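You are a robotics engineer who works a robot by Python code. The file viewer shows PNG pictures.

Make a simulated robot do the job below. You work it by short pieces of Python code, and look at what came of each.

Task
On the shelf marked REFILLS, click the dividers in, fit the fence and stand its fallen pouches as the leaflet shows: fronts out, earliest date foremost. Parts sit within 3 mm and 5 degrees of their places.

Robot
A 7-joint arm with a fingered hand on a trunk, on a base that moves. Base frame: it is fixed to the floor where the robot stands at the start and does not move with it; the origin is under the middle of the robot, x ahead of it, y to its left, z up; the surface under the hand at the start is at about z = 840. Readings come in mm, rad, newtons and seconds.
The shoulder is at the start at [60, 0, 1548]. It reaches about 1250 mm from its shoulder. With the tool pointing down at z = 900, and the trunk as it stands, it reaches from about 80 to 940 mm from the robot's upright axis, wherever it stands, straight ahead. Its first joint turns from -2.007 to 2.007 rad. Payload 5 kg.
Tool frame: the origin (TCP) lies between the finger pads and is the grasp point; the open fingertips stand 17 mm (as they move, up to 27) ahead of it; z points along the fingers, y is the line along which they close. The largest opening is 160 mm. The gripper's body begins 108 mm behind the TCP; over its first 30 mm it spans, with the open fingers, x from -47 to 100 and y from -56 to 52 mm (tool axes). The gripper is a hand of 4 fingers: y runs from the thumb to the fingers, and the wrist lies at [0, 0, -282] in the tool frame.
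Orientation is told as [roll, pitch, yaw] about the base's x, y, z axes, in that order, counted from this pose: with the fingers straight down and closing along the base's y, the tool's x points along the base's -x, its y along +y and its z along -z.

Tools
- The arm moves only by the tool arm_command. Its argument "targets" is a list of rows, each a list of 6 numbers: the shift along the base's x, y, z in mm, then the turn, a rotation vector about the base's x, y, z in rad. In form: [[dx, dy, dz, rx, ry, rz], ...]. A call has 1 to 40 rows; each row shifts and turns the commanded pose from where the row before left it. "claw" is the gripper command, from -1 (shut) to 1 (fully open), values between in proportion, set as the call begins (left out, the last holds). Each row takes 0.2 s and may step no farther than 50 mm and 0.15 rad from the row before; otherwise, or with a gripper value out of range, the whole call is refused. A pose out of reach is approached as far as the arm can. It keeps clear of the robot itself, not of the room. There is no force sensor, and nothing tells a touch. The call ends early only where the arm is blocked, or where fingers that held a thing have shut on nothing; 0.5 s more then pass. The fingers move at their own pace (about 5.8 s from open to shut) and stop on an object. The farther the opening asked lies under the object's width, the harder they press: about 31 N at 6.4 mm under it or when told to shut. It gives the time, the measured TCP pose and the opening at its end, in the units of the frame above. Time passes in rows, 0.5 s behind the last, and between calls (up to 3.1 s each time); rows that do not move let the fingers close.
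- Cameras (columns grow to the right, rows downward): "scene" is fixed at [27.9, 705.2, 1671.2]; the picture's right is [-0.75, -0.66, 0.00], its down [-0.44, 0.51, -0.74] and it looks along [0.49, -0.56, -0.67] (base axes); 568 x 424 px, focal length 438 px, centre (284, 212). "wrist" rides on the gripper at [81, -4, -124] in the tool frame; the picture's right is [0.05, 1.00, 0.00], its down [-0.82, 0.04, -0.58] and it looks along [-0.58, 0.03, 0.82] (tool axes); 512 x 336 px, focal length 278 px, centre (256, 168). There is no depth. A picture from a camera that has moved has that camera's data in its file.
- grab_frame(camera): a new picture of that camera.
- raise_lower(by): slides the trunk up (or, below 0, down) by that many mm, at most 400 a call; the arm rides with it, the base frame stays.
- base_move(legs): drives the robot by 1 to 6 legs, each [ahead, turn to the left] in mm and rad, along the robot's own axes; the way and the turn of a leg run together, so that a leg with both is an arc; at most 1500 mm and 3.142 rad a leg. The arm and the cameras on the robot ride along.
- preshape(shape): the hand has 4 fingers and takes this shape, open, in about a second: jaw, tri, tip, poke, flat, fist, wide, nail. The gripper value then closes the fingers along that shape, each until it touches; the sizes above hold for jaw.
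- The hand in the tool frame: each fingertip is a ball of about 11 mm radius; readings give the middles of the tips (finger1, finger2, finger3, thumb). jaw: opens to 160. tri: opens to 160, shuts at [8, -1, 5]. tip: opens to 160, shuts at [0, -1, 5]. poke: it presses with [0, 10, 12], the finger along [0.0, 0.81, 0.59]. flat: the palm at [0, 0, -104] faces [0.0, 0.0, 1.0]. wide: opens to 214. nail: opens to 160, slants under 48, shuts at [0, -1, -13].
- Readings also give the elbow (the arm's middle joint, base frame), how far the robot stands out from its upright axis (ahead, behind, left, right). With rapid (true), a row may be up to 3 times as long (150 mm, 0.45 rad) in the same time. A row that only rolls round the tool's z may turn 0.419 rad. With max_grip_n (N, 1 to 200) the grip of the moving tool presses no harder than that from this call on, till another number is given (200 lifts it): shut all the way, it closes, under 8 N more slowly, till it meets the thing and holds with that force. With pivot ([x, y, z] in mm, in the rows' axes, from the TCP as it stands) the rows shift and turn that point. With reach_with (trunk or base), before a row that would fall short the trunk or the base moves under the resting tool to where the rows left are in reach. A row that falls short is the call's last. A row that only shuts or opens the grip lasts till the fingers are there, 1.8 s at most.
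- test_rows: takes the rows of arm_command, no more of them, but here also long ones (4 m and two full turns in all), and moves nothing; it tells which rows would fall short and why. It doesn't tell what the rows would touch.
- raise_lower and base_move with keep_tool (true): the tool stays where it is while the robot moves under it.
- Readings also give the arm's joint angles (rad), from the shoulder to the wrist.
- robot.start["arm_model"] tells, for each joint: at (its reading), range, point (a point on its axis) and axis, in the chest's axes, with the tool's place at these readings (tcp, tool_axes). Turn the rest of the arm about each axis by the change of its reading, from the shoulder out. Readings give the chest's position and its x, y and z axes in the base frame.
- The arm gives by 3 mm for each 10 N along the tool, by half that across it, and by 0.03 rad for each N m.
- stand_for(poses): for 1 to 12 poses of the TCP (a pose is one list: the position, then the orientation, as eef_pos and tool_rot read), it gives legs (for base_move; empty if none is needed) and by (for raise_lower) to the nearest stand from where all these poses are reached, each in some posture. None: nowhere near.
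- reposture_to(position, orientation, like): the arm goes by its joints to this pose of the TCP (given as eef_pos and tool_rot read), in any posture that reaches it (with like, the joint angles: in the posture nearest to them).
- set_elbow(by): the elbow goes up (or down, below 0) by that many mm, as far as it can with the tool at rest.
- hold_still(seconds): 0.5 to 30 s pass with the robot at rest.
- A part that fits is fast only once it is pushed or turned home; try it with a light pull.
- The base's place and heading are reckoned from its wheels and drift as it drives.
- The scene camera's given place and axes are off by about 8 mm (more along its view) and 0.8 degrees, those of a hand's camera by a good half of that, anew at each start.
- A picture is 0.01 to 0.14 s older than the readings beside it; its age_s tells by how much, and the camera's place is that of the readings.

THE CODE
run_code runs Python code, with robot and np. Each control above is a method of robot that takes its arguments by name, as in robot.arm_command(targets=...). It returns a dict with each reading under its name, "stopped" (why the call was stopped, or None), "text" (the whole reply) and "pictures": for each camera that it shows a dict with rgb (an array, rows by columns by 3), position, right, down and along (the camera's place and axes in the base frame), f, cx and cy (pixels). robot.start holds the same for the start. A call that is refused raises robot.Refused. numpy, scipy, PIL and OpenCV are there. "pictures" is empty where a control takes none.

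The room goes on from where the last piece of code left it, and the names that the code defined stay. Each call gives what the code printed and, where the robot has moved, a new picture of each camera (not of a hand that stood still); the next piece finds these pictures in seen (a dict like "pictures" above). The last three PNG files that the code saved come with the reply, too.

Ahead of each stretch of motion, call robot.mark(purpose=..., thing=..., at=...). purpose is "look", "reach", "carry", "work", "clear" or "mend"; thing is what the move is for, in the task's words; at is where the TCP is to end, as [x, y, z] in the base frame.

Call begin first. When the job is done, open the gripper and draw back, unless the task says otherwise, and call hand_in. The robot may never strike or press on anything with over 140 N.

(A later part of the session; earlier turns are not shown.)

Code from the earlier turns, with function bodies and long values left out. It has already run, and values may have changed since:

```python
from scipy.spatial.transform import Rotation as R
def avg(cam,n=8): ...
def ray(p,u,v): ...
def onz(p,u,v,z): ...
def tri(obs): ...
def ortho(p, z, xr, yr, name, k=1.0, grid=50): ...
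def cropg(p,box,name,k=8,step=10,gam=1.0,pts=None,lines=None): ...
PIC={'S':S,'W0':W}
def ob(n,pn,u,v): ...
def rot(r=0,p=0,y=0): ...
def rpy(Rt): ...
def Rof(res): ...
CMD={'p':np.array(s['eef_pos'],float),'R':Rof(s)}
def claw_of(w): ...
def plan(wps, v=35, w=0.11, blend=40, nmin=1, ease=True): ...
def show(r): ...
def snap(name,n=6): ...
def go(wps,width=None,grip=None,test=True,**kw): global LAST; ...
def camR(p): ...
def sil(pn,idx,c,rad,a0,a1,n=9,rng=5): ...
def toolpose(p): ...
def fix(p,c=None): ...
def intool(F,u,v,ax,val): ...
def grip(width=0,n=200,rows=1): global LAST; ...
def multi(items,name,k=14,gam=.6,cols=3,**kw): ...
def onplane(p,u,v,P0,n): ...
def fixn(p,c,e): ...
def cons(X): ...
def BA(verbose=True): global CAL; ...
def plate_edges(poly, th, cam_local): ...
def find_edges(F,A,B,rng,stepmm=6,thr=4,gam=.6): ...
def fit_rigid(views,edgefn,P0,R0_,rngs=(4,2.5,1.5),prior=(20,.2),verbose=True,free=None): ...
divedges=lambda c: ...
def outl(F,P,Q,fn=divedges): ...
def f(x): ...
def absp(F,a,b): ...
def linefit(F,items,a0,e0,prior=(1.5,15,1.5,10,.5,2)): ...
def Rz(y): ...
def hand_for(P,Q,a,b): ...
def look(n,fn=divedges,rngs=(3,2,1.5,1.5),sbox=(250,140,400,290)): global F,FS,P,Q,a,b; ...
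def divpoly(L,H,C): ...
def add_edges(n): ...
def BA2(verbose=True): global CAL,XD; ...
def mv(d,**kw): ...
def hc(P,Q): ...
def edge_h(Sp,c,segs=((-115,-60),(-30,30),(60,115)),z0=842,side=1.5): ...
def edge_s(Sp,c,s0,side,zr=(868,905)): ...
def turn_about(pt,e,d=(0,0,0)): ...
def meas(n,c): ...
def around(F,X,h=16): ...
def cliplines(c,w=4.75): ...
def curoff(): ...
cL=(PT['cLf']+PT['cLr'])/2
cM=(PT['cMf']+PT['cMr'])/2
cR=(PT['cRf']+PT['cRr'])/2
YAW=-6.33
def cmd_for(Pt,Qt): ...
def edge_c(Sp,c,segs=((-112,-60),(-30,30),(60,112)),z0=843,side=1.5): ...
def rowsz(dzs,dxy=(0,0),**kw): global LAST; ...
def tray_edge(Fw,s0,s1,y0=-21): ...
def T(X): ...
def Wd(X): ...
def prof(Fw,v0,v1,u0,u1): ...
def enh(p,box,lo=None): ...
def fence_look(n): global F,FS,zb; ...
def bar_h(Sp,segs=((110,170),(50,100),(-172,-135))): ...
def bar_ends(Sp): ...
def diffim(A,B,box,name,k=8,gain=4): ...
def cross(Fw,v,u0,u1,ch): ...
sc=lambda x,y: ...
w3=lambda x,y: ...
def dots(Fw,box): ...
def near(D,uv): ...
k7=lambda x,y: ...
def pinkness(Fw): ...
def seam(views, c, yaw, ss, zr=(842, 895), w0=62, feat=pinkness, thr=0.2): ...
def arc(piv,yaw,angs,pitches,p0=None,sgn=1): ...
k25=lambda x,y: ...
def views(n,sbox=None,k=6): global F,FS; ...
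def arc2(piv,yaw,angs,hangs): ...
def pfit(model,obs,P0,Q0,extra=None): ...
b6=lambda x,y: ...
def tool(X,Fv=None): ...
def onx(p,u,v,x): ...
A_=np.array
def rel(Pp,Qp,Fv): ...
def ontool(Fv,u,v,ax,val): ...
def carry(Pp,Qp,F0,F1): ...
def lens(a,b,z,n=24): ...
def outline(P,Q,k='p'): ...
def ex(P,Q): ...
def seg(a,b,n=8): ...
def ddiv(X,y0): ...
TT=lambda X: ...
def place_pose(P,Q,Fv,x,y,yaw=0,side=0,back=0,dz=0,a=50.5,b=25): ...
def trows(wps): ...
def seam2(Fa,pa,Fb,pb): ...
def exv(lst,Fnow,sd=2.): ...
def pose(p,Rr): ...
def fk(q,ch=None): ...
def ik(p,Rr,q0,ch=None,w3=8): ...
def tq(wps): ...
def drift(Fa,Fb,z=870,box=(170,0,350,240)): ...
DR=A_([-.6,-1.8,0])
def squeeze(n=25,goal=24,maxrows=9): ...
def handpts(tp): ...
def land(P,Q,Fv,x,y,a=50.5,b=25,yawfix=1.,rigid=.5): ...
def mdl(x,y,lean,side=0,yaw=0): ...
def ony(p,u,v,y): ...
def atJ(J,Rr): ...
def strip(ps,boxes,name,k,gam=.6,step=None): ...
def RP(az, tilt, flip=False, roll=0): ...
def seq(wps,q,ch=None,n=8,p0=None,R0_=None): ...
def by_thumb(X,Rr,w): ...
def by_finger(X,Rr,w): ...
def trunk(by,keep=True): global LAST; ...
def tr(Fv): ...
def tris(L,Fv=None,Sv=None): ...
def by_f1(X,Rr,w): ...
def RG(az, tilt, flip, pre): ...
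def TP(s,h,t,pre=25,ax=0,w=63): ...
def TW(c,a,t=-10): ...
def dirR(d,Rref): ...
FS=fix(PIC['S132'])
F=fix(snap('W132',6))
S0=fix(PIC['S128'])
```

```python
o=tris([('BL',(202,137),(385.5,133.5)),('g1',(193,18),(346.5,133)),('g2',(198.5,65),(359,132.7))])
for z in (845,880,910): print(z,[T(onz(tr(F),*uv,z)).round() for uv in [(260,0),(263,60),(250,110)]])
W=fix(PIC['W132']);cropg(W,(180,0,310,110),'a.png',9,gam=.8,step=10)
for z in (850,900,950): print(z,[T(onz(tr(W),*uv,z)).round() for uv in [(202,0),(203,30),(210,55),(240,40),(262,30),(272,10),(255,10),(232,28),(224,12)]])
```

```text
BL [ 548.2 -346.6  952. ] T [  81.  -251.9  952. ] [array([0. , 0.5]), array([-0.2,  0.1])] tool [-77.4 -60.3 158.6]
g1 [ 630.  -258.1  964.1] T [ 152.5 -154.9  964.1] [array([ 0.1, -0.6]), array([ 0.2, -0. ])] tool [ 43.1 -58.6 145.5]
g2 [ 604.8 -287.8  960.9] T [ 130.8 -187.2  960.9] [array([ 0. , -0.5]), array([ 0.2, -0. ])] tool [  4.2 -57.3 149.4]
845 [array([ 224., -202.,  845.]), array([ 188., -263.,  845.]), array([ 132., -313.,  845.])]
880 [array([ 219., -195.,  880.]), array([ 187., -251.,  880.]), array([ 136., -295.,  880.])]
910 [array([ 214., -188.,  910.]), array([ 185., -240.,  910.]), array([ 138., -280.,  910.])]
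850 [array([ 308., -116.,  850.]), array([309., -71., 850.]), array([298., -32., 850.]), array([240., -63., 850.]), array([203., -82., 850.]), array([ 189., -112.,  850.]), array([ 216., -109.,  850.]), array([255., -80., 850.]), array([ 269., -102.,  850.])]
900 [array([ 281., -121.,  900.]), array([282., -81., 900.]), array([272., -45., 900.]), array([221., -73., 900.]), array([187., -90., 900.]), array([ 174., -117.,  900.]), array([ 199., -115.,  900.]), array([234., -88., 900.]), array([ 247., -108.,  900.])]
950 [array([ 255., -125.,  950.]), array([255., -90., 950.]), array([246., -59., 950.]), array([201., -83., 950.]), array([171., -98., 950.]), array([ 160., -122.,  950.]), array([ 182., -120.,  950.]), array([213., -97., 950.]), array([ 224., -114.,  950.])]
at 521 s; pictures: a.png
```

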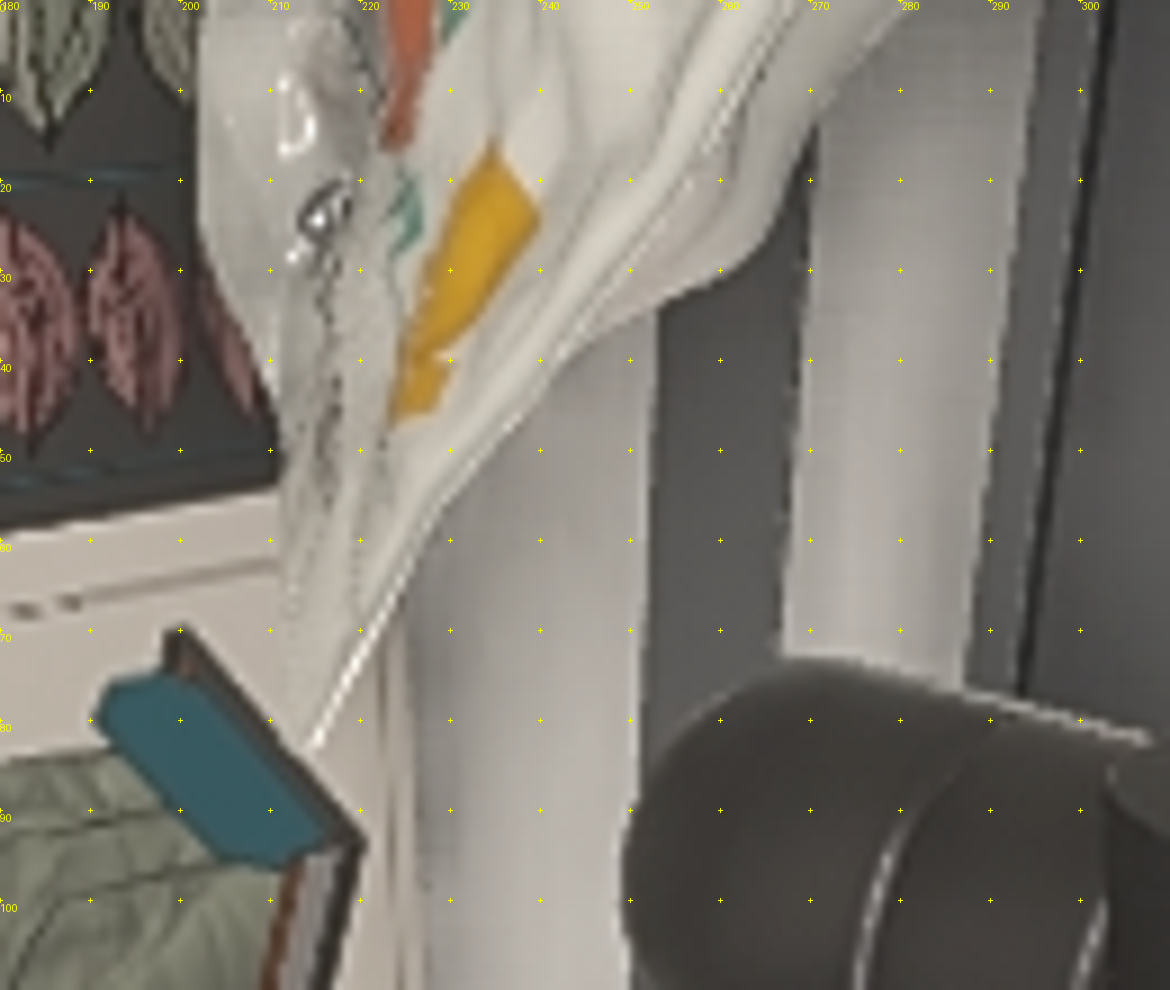

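```python
RY=lambda Rr,a:Rr*R.from_euler('y',a,degrees=True)
Rg=RY(RP(YAW-34,34),-12)
cw=Wd([217,-140,906])+DR;dn=Rz(YAW).apply([.527,-.369,-.766])
pg=cw-Rg.apply([0,0,5])+A_([2,1,2])
print(tq([(pg-dn*112,Rg),(pg,Rg)]),T(pg-Rg.apply([0,0,282])),T(pg-dn*112-Rg.apply([0,0,282])),T(pg-dn*112+Rg.apply([87,0,-132])))
go([(pg-dn*125+[0,0,20],Rg),(pg-dn*108,Rg)],width=78,v=22,blend=20)
views('134',sbox=(260,50,420,210),k=6.5)
```

```text
ok [ 121.7    -3.39 1140.73] [  62.68   37.94 1226.53] [ 169.23   31.1  1089.89]
t 523.6 pos [639.6, -204.9, 993.6] rpy [  34.84  -10.08 -137.11] w 77.4 stop None
   cmd [ 643.49 -202.74  994.78] [  34.59   -9.93 -137.11] q [-0.387, 1.532, -0.576, 1.667, 0.365, -0.14, 0.792] elbow [451.1, 166.9, 1610.9] chest [-80.6, -1.0, 1625.7]
tcp [ 639.33 -203.17  992.23] [155.79 -99.29 992.23] sd 3.5836777084820715
at 524 s; pictures: scene, wrist, b.png, a.png
```

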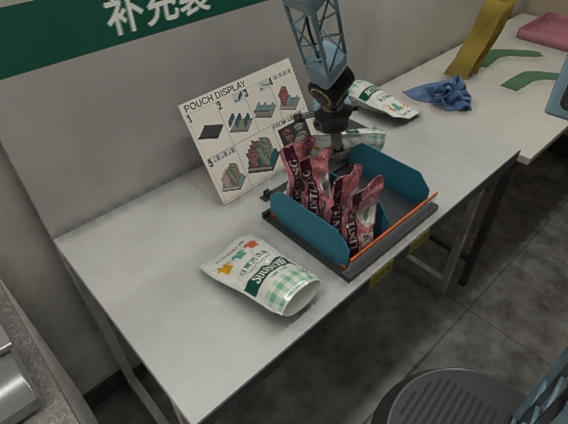

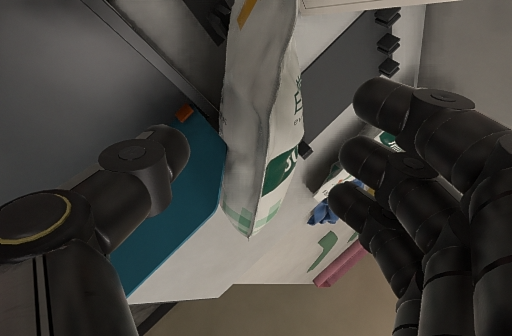

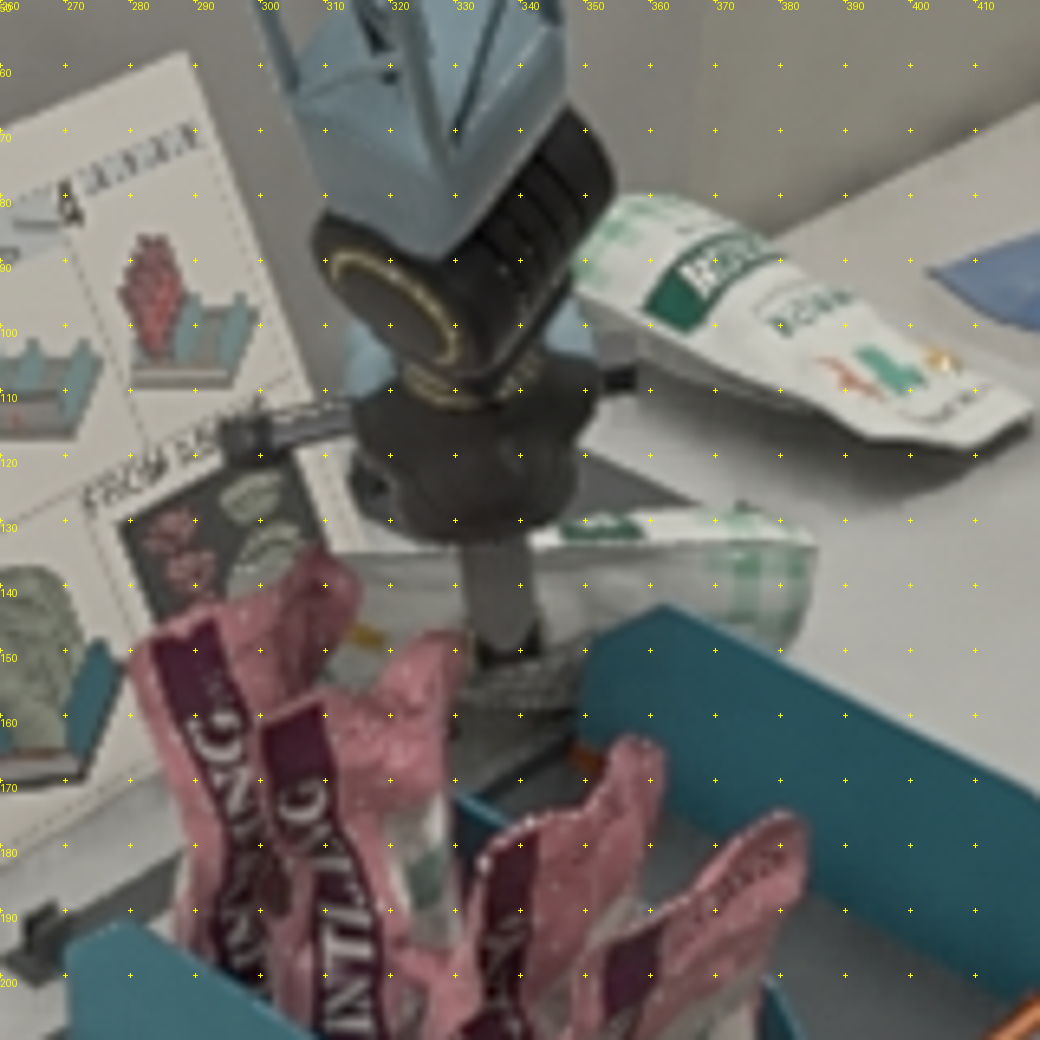

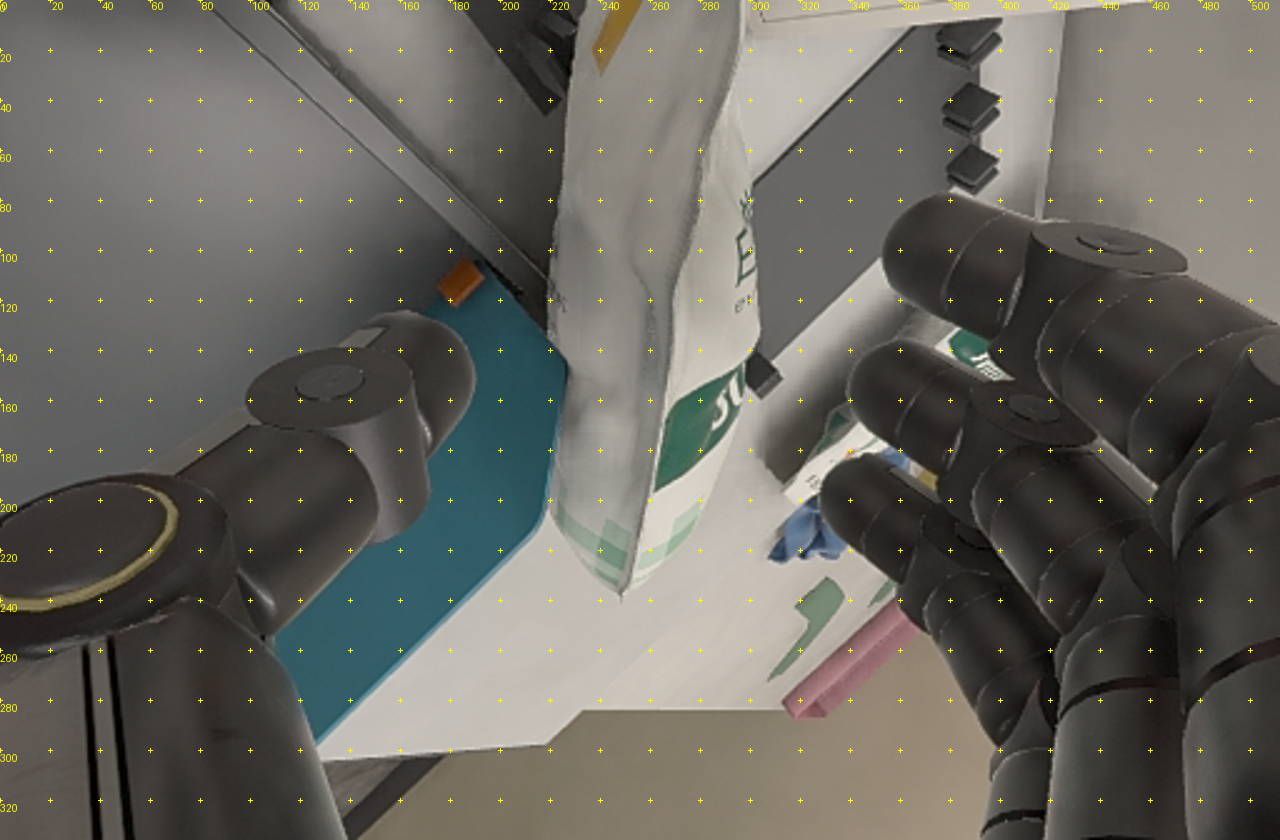

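```python
Rg=RY(RP(YAW-36,33),-4)
dn2=RP(YAW-35,36).apply([0,0,1])
pg=CMD['p']+dn2*103
print(T(pg),[T(pg+Rg.apply(t)).round() for t in ([0,-57,4],[0,-78,-56],[30,56,6],[0,0,-282],[87,0,-132])])
go([(pg,Rg)],width=90,v=13)
views('135',sbox=(260,50,420,210),k=6.5);print(F['tcp']-CMD['p'])
```

```text
[ 209.47 -133.12  911.45] [array([ 172., -107.,  877.]), array([134., -74., 916.]), array([ 268., -139.,  935.]), array([  97.,  -27., 1147.]), array([ 211.,  -15., 1017.])]
t 526.1 pos [687.2, -244.0, 910.6] rpy [  33.23   -3.67 -134.42] w 89.6 stop None
   cmd [ 688.95 -242.72  911.45] [  33.06   -3.35 -134.51] q [-0.171, 1.648, -0.485, 1.417, 0.229, -0.199, 0.808] elbow [468.6, 65.5, 1551.4] chest [-80.5, -2.3, 1627.4]
tcp [ 686.91 -243.77  910.7 ] [ 207.56 -134.39  910.7 ] sd 2.94991973094501
[-2.04 -1.05 -0.76]
at 526 s; pictures: scene, wrist, b.png, a.png
```

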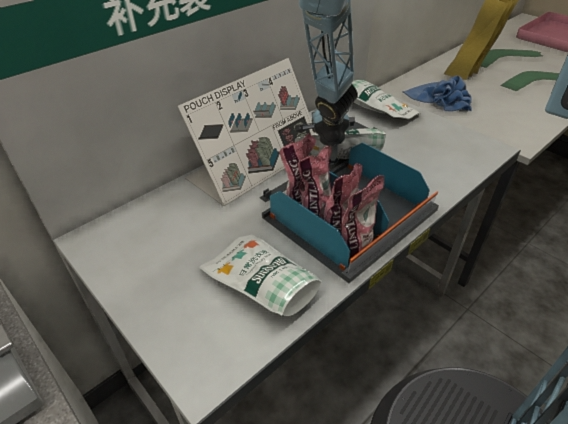

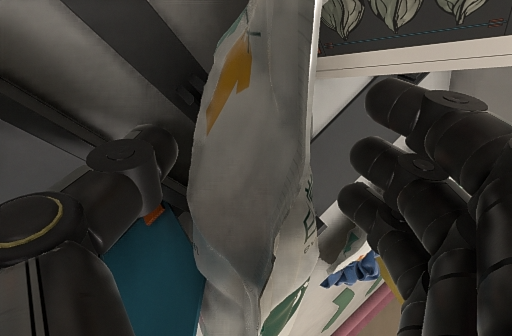

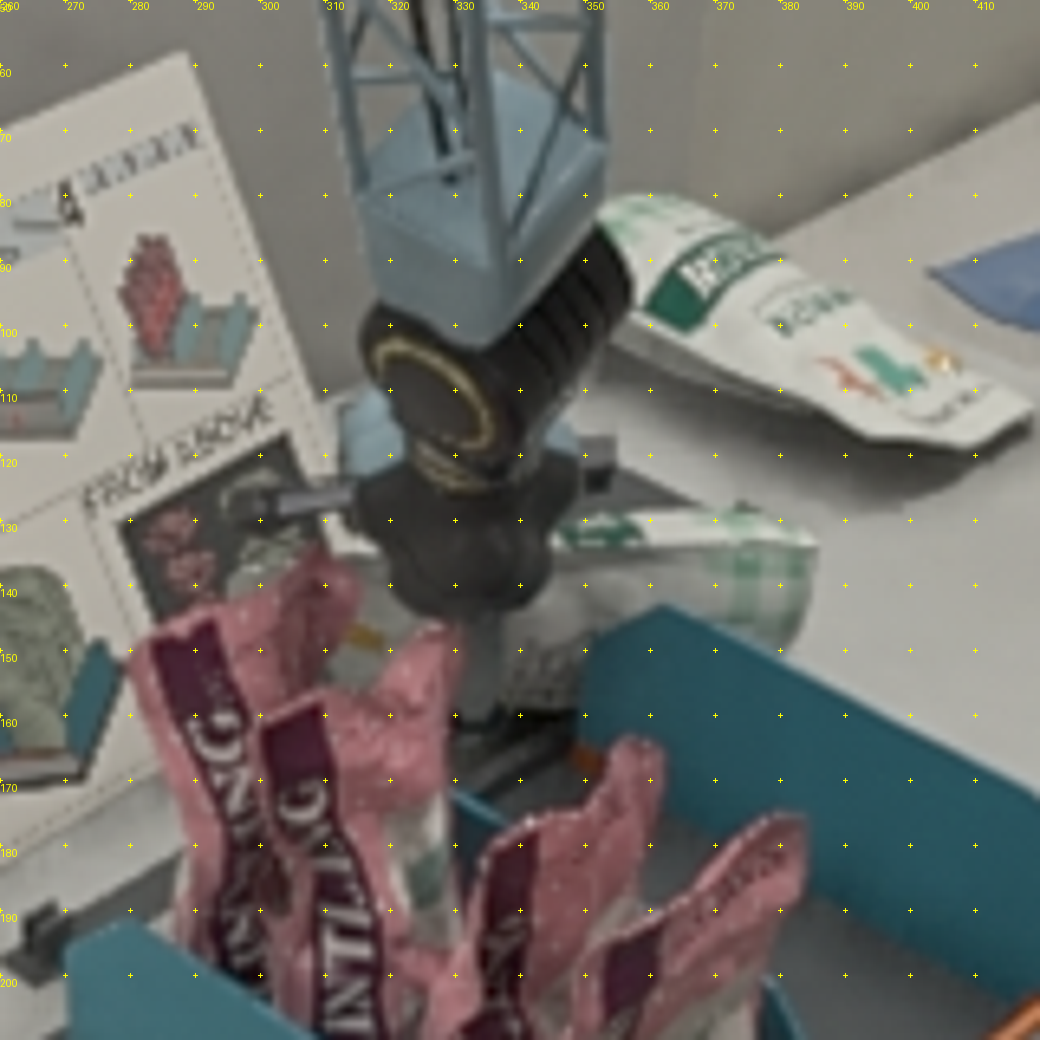

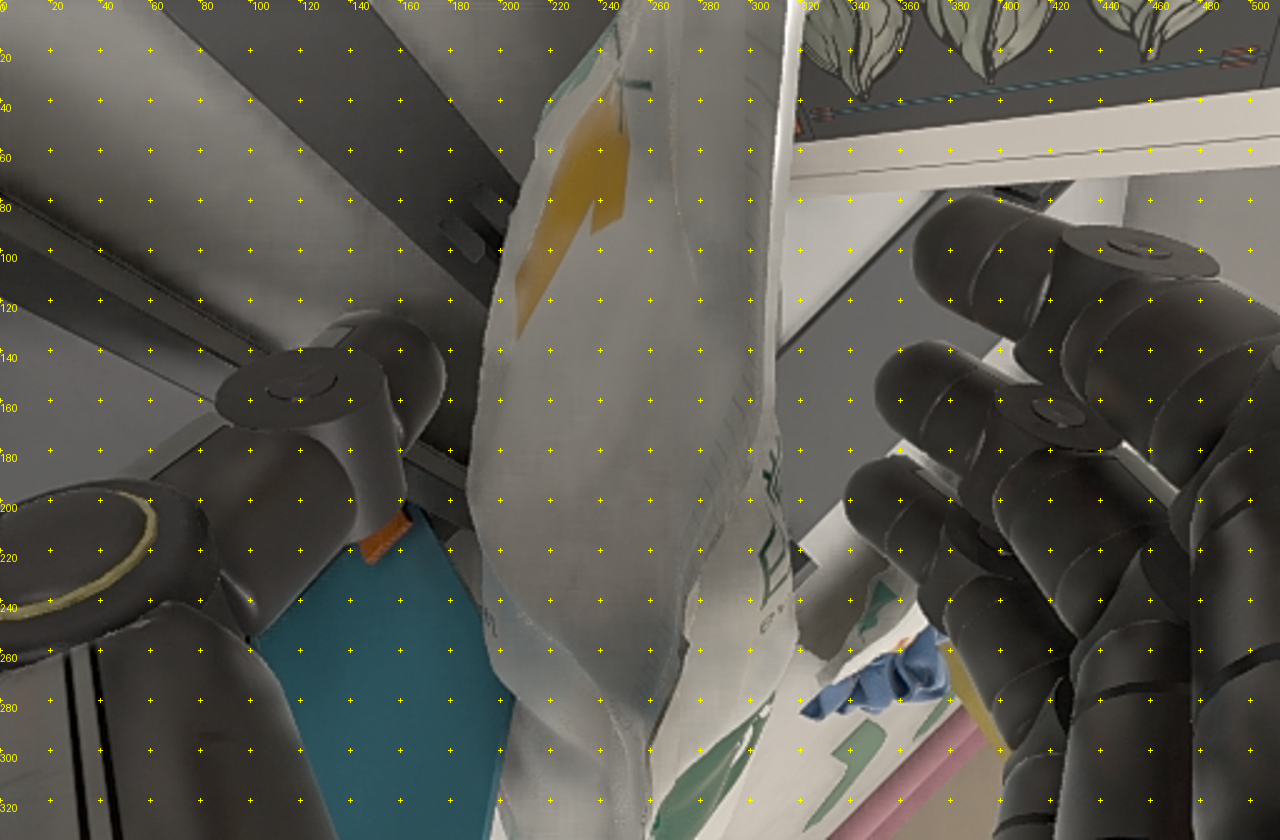

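```python
squeeze(n=200,goal=12,maxrows=3)
views('136',sbox=(260,50,420,210),k=6.5);print(F['tcp']-CMD['p'],F['tips'])
```

```text
530.2 24.2 [  2.2  13.9  19.  -27.7]
530.9 21.3 [  2.2  12.1  19.4 -27.1]
531.4 20.0 [  0.4  11.1  17.9 -27.1]
tcp [ 686.44 -246.41  907.87] [ 207.38 -137.07  907.87] sd 2.0597848701459442
[-2.51 -3.69 -3.58] [[ 30.2   0.4   5.5]
 [ -0.5  11.1   4.7]
 [-29.6  17.9   5.8]
 [ -0.6 -27.1   1.6]]
at 532 s; pictures: scene, wrist, b.png, a.png
```

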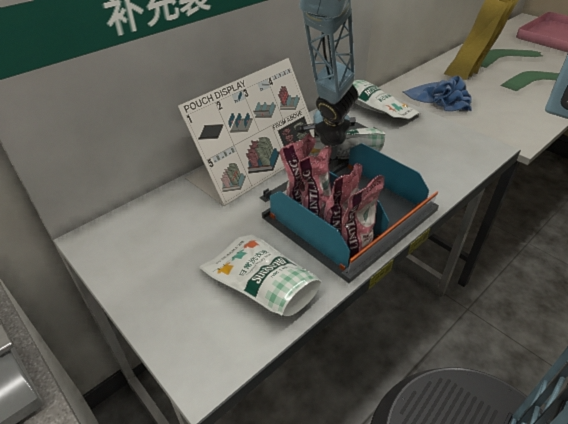

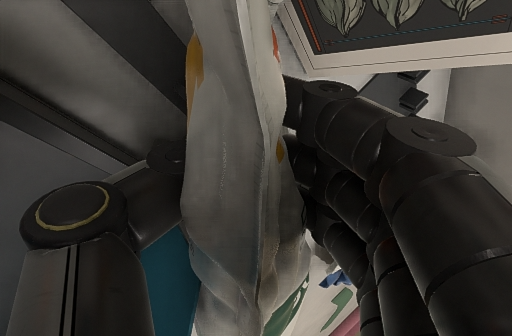

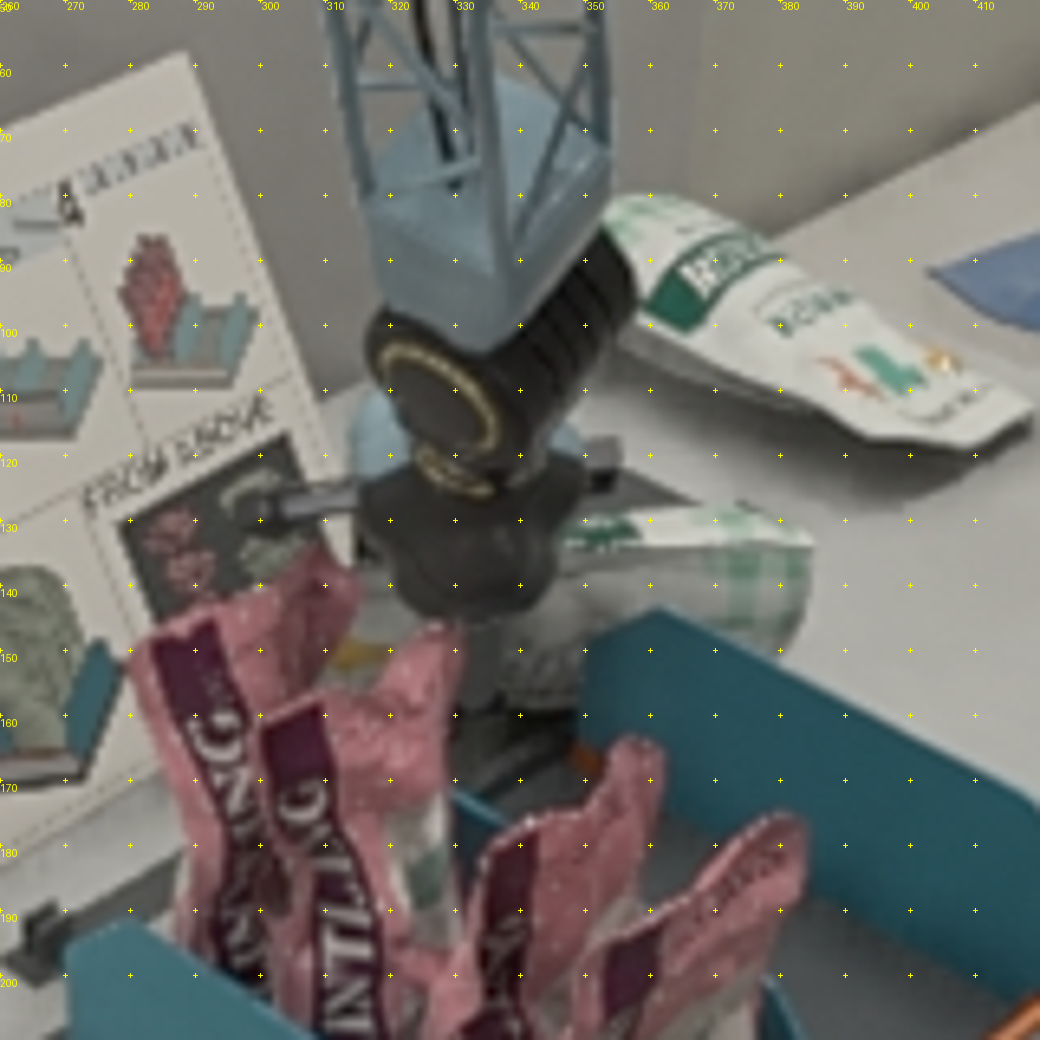

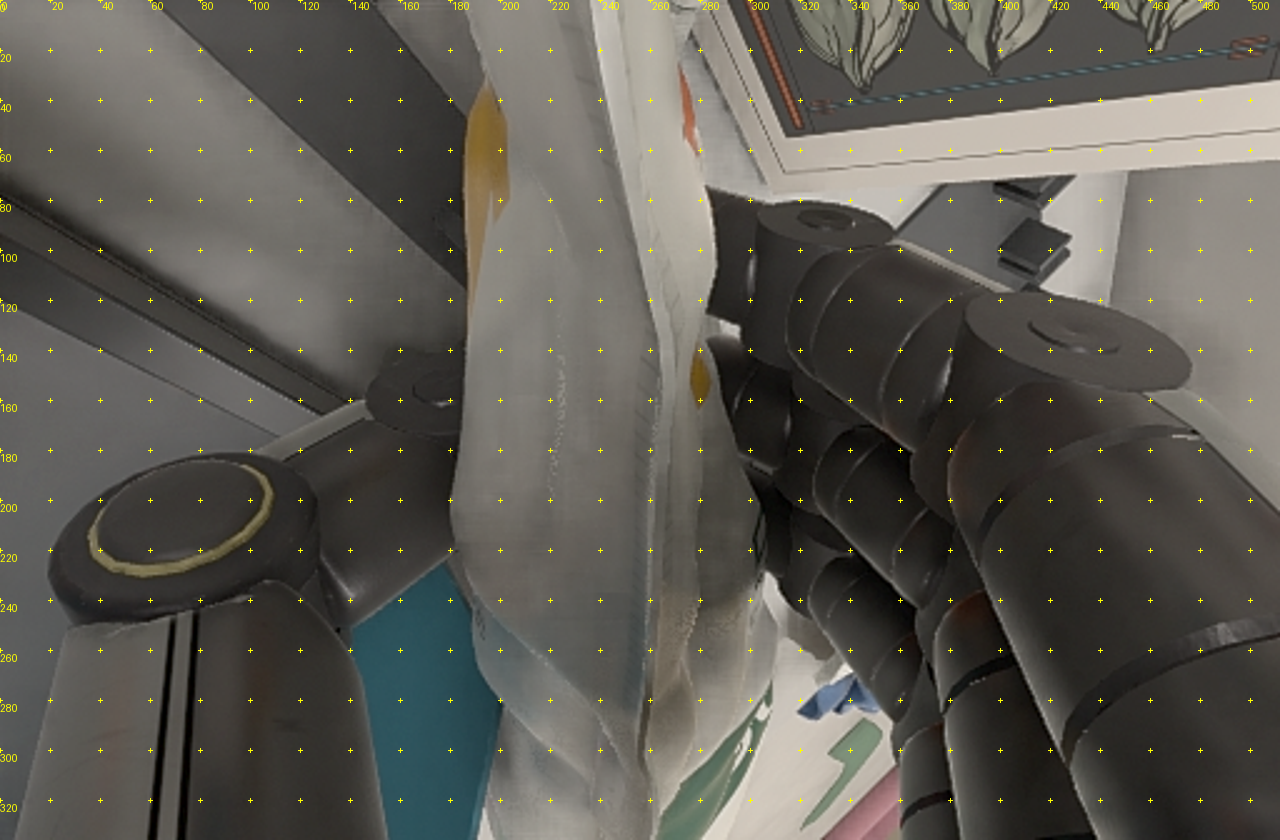

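```python
robot.mark(purpose='mend',thing='white pouch 05 JAN 29',at=[float(x) for x in Wd([40,-350,1015])])
go([(Wd([212,-155,930]),RY(RP(YAW-36,20),0)),(Wd([215,-195,972]),RY(RP(YAW-37,3),14)),(Wd([130,-305,1035]),RY(RP(YAW-55,0),36)),(Wd([70,-345,1040]),RY(RP(YAW-85,0),45))],v=20,w=.11,blend=20)
views('137',sbox=(320,30,500,210),k=6);print(F['tcp']-CMD['p'],F['tips'])
```

```text
t 536.2 pos [524.7, -440.6, 1040.7] rpy [  0.74  45.03 179.16] w 18.1 stop None
   cmd [ 526.97 -437.93 1040.  ] [  0.    45.   178.67] q [1.587, 1.625, 0.77, 1.772, -0.072, -0.255, 0.033] elbow [3.4, -497.7, 1566.1] chest [-80.3, -1.6, 1624.3]
tcp [ 523.61 -440.1  1040.41] [  66.9  -347.53 1040.41] sd 4.214434591015878
[-3.36 -2.17  0.41] [[ 29.7   0.6   4.8]
 [ -0.3  10.2   4.1]
 [-30.5  16.8   6.7]
 [ -0.6 -27.1   1.6]]
at 537 s; pictures: scene, wrist, b.png, a.png
```

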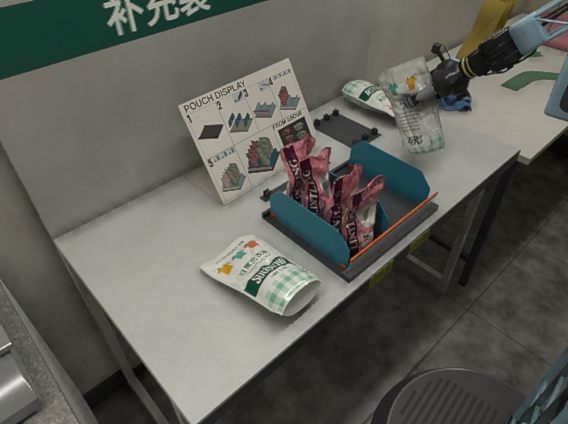

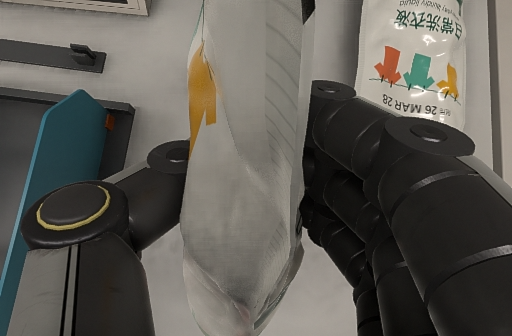

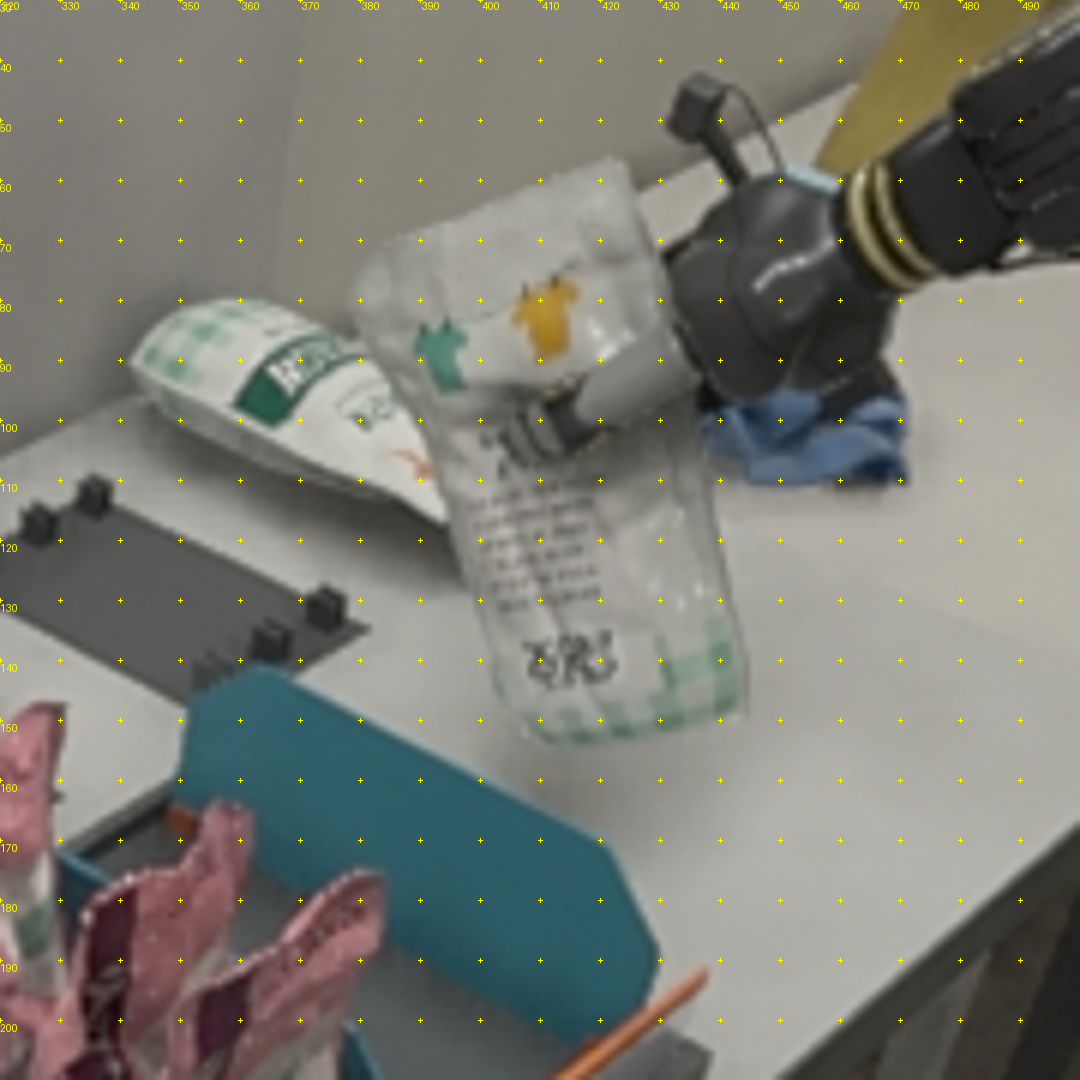

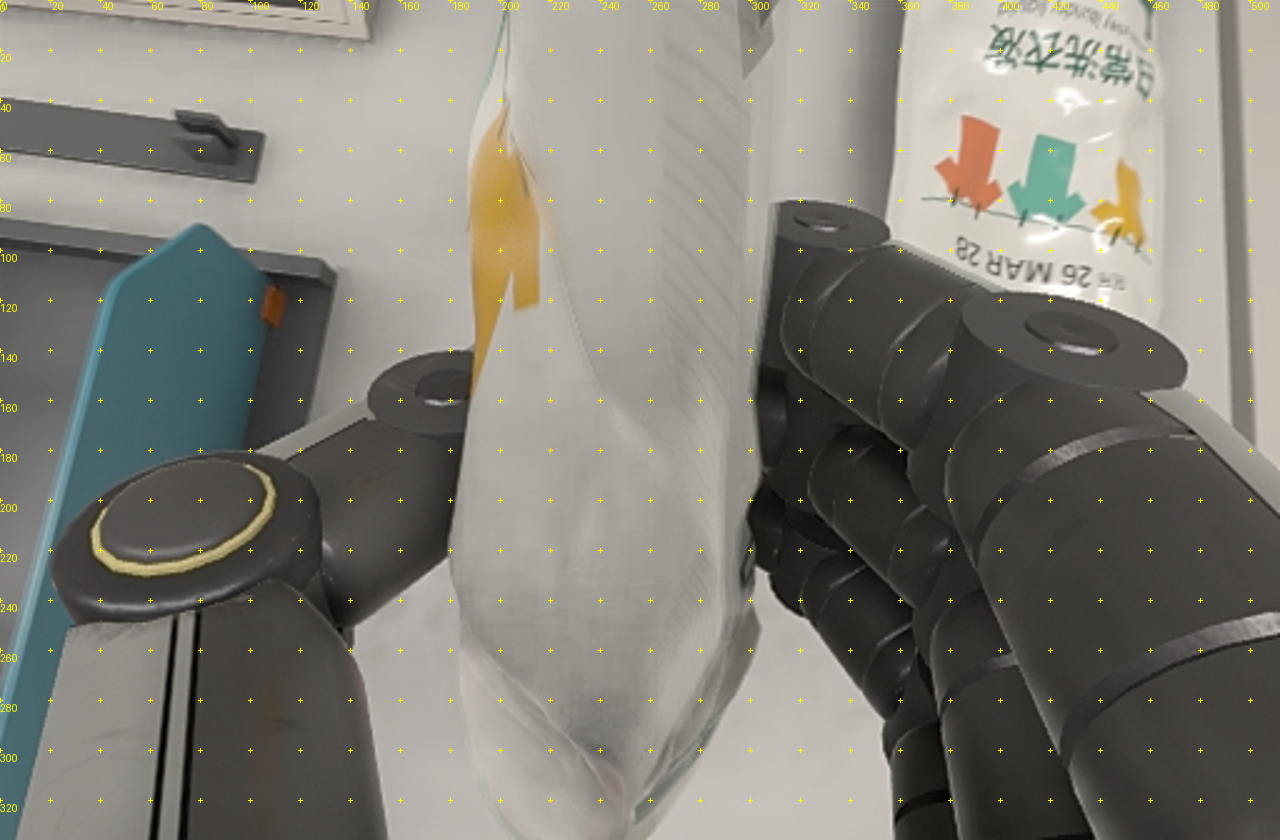

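```python
PIC['S138']=avg('scene',4);FS=fix(PIC['S138']);print(FS['sd'])
strip([fix(PIC['S128']),fix(PIC['S136']),FS],(335,130,445,225),'a.png',4.8,gam=.7,step=10)
for k in ('S128','S136','S137','S138'): print(k,edge_c(PIC[k],cL),edge_c(PIC[k],cR),bar_h(PIC[k]))
print(cR,T(cR))
```

```text
0.603022281306685
S128 [842.9, 842.6, 843.1] [843.0, 845.0, 843.3] [901.14, 899.35, 897.16]
S136 [842.7, 842.6, 842.9] [843.1, 845.4, 842.7] [900.96, 899.25, 897.28]
S137 [842.8, 842.6, 842.9] [842.9, 845.5, 844.2] [901.13, 899.29, 897.13]
S138 [843.0, 842.7, 843.2] [842.8, 845.4, 844.4] [901.12, 899.35, 897.15]
[ 477.32 -250.59  856.89] [  -0.01 -164.27  856.89]
at 537 s; pictures: a.png
```

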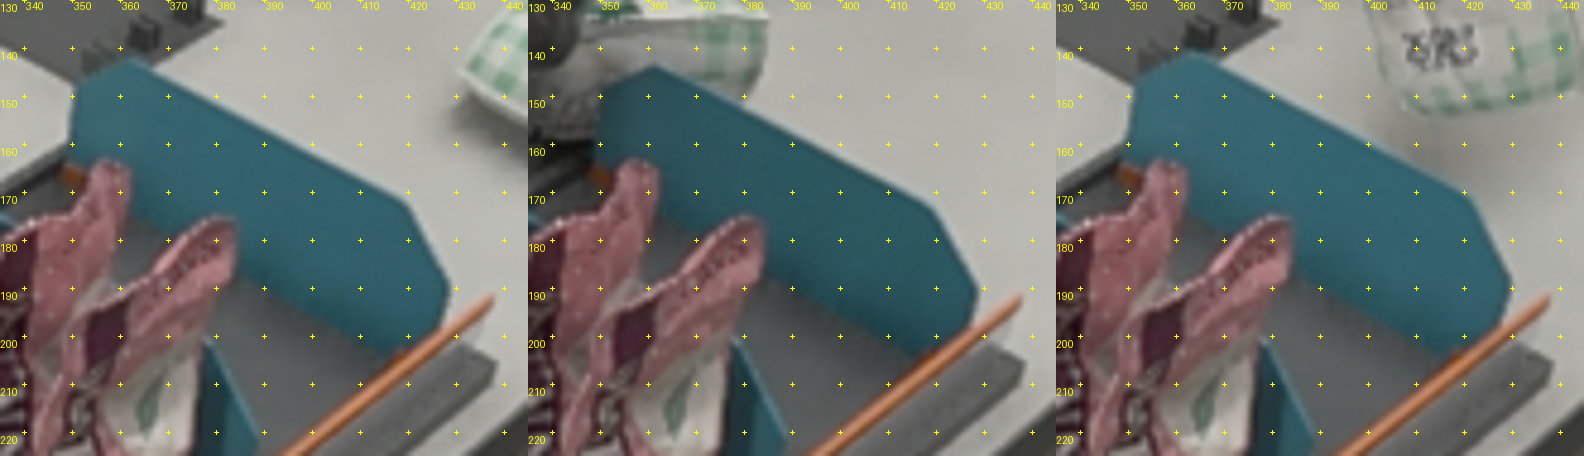

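```python
def onpl(p,u,v,X0,n):
    o,d=ray(p,u,v);return o+d*((X0-o)@n)/(d@n)
n=F['R'].apply([0,1,0]);X0=F['tcp']-DR+F['R'].apply([0,-8,4])
W={k:onpl(FS,*uv,X0,n) for k,uv in dict(BL=(444,149),TL=(424,56.5),CL=(379,78),BR=(403,147),m1=(398,127),m2=(440,117)).items()}
for k in W: print(k,T(W[k]).round(1),tool(W[k]+DR).round(1))
print(T(X0))
cropg(FS,(365,45,465,165),'b.png',9,gam=1.3,step=10)
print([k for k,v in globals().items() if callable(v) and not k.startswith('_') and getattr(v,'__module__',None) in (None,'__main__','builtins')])
```

```text
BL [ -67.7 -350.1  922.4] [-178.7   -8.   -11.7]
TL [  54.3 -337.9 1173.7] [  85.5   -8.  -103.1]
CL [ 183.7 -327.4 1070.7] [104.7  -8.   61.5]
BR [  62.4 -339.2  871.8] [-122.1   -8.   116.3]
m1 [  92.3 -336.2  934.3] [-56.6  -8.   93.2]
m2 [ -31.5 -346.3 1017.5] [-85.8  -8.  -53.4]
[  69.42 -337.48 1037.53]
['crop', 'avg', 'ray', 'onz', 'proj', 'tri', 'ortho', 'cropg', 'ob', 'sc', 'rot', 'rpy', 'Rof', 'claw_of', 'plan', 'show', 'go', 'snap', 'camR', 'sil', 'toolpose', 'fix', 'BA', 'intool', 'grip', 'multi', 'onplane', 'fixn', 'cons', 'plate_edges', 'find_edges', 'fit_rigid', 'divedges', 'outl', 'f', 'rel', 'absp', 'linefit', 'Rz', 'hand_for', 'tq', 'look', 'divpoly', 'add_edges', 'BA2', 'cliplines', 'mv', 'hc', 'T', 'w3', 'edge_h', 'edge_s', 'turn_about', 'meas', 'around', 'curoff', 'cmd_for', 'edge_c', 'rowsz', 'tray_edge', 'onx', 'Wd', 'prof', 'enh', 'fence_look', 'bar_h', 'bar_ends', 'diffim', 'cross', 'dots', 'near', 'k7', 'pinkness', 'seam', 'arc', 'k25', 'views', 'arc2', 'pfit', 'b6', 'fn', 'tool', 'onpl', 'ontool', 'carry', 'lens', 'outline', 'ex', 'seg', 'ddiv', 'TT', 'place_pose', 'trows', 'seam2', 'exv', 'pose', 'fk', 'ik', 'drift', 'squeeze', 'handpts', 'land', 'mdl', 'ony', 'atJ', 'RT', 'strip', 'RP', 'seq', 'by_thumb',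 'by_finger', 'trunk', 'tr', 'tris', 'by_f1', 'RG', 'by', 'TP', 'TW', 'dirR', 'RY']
at 537 s; pictures: b.png
```

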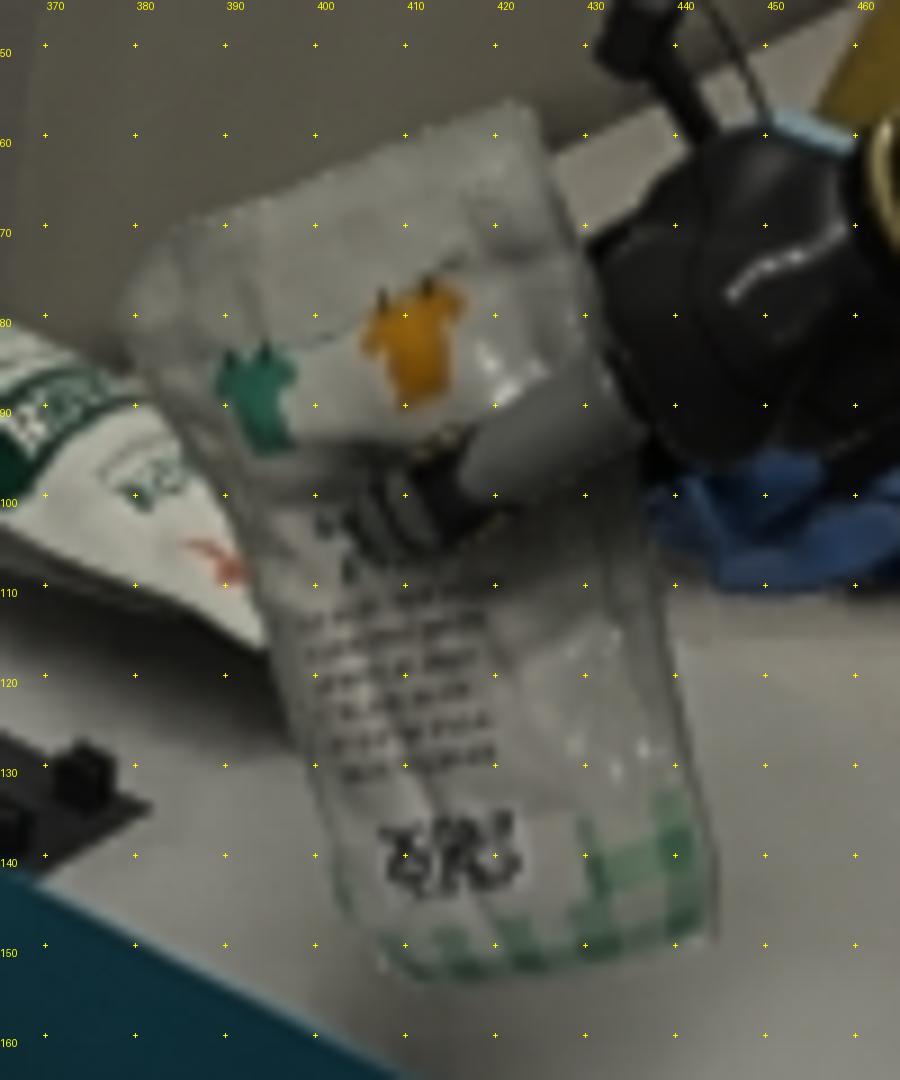

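```python
Rs=RY(RP(YAW-85,0),71)
go([(Wd([55,-368,1025]),RY(RP(YAW-85,0),66)),(Wd([50,-372,1000]),Rs)],v=10,w=.09,blend=8)
views('139',sbox=(340,40,520,200),k=6.5);print(F['tcp']-CMD['p'],F['tips'])
```

```text
t 540.9 pos [498.9, -467.1, 1000.2] rpy [  0.23  70.47 178.82] w 18.2 stop None
   cmd [ 504.12 -462.56 1000.  ] [  0.    71.   178.67] q [1.504, 1.735, 0.459, 1.539, -1.403, -0.791, 1.349] elbow [32.6, -482.5, 1509.9] chest [-81.0, -0.7, 1629.1]
tcp [ 499.   -465.61 1000.02] [  45.25 -375.59 1000.02] sd 4.684112991128446
[-5.12 -3.05  0.02] [[ 30.3   1.3   6. ]
 [ -0.3  10.2   4.1]
 [-30.7  15.5   6.1]
 [ -0.6 -27.1   1.6]]
at 542 s; pictures: scene, wrist, b.png, a.png
```

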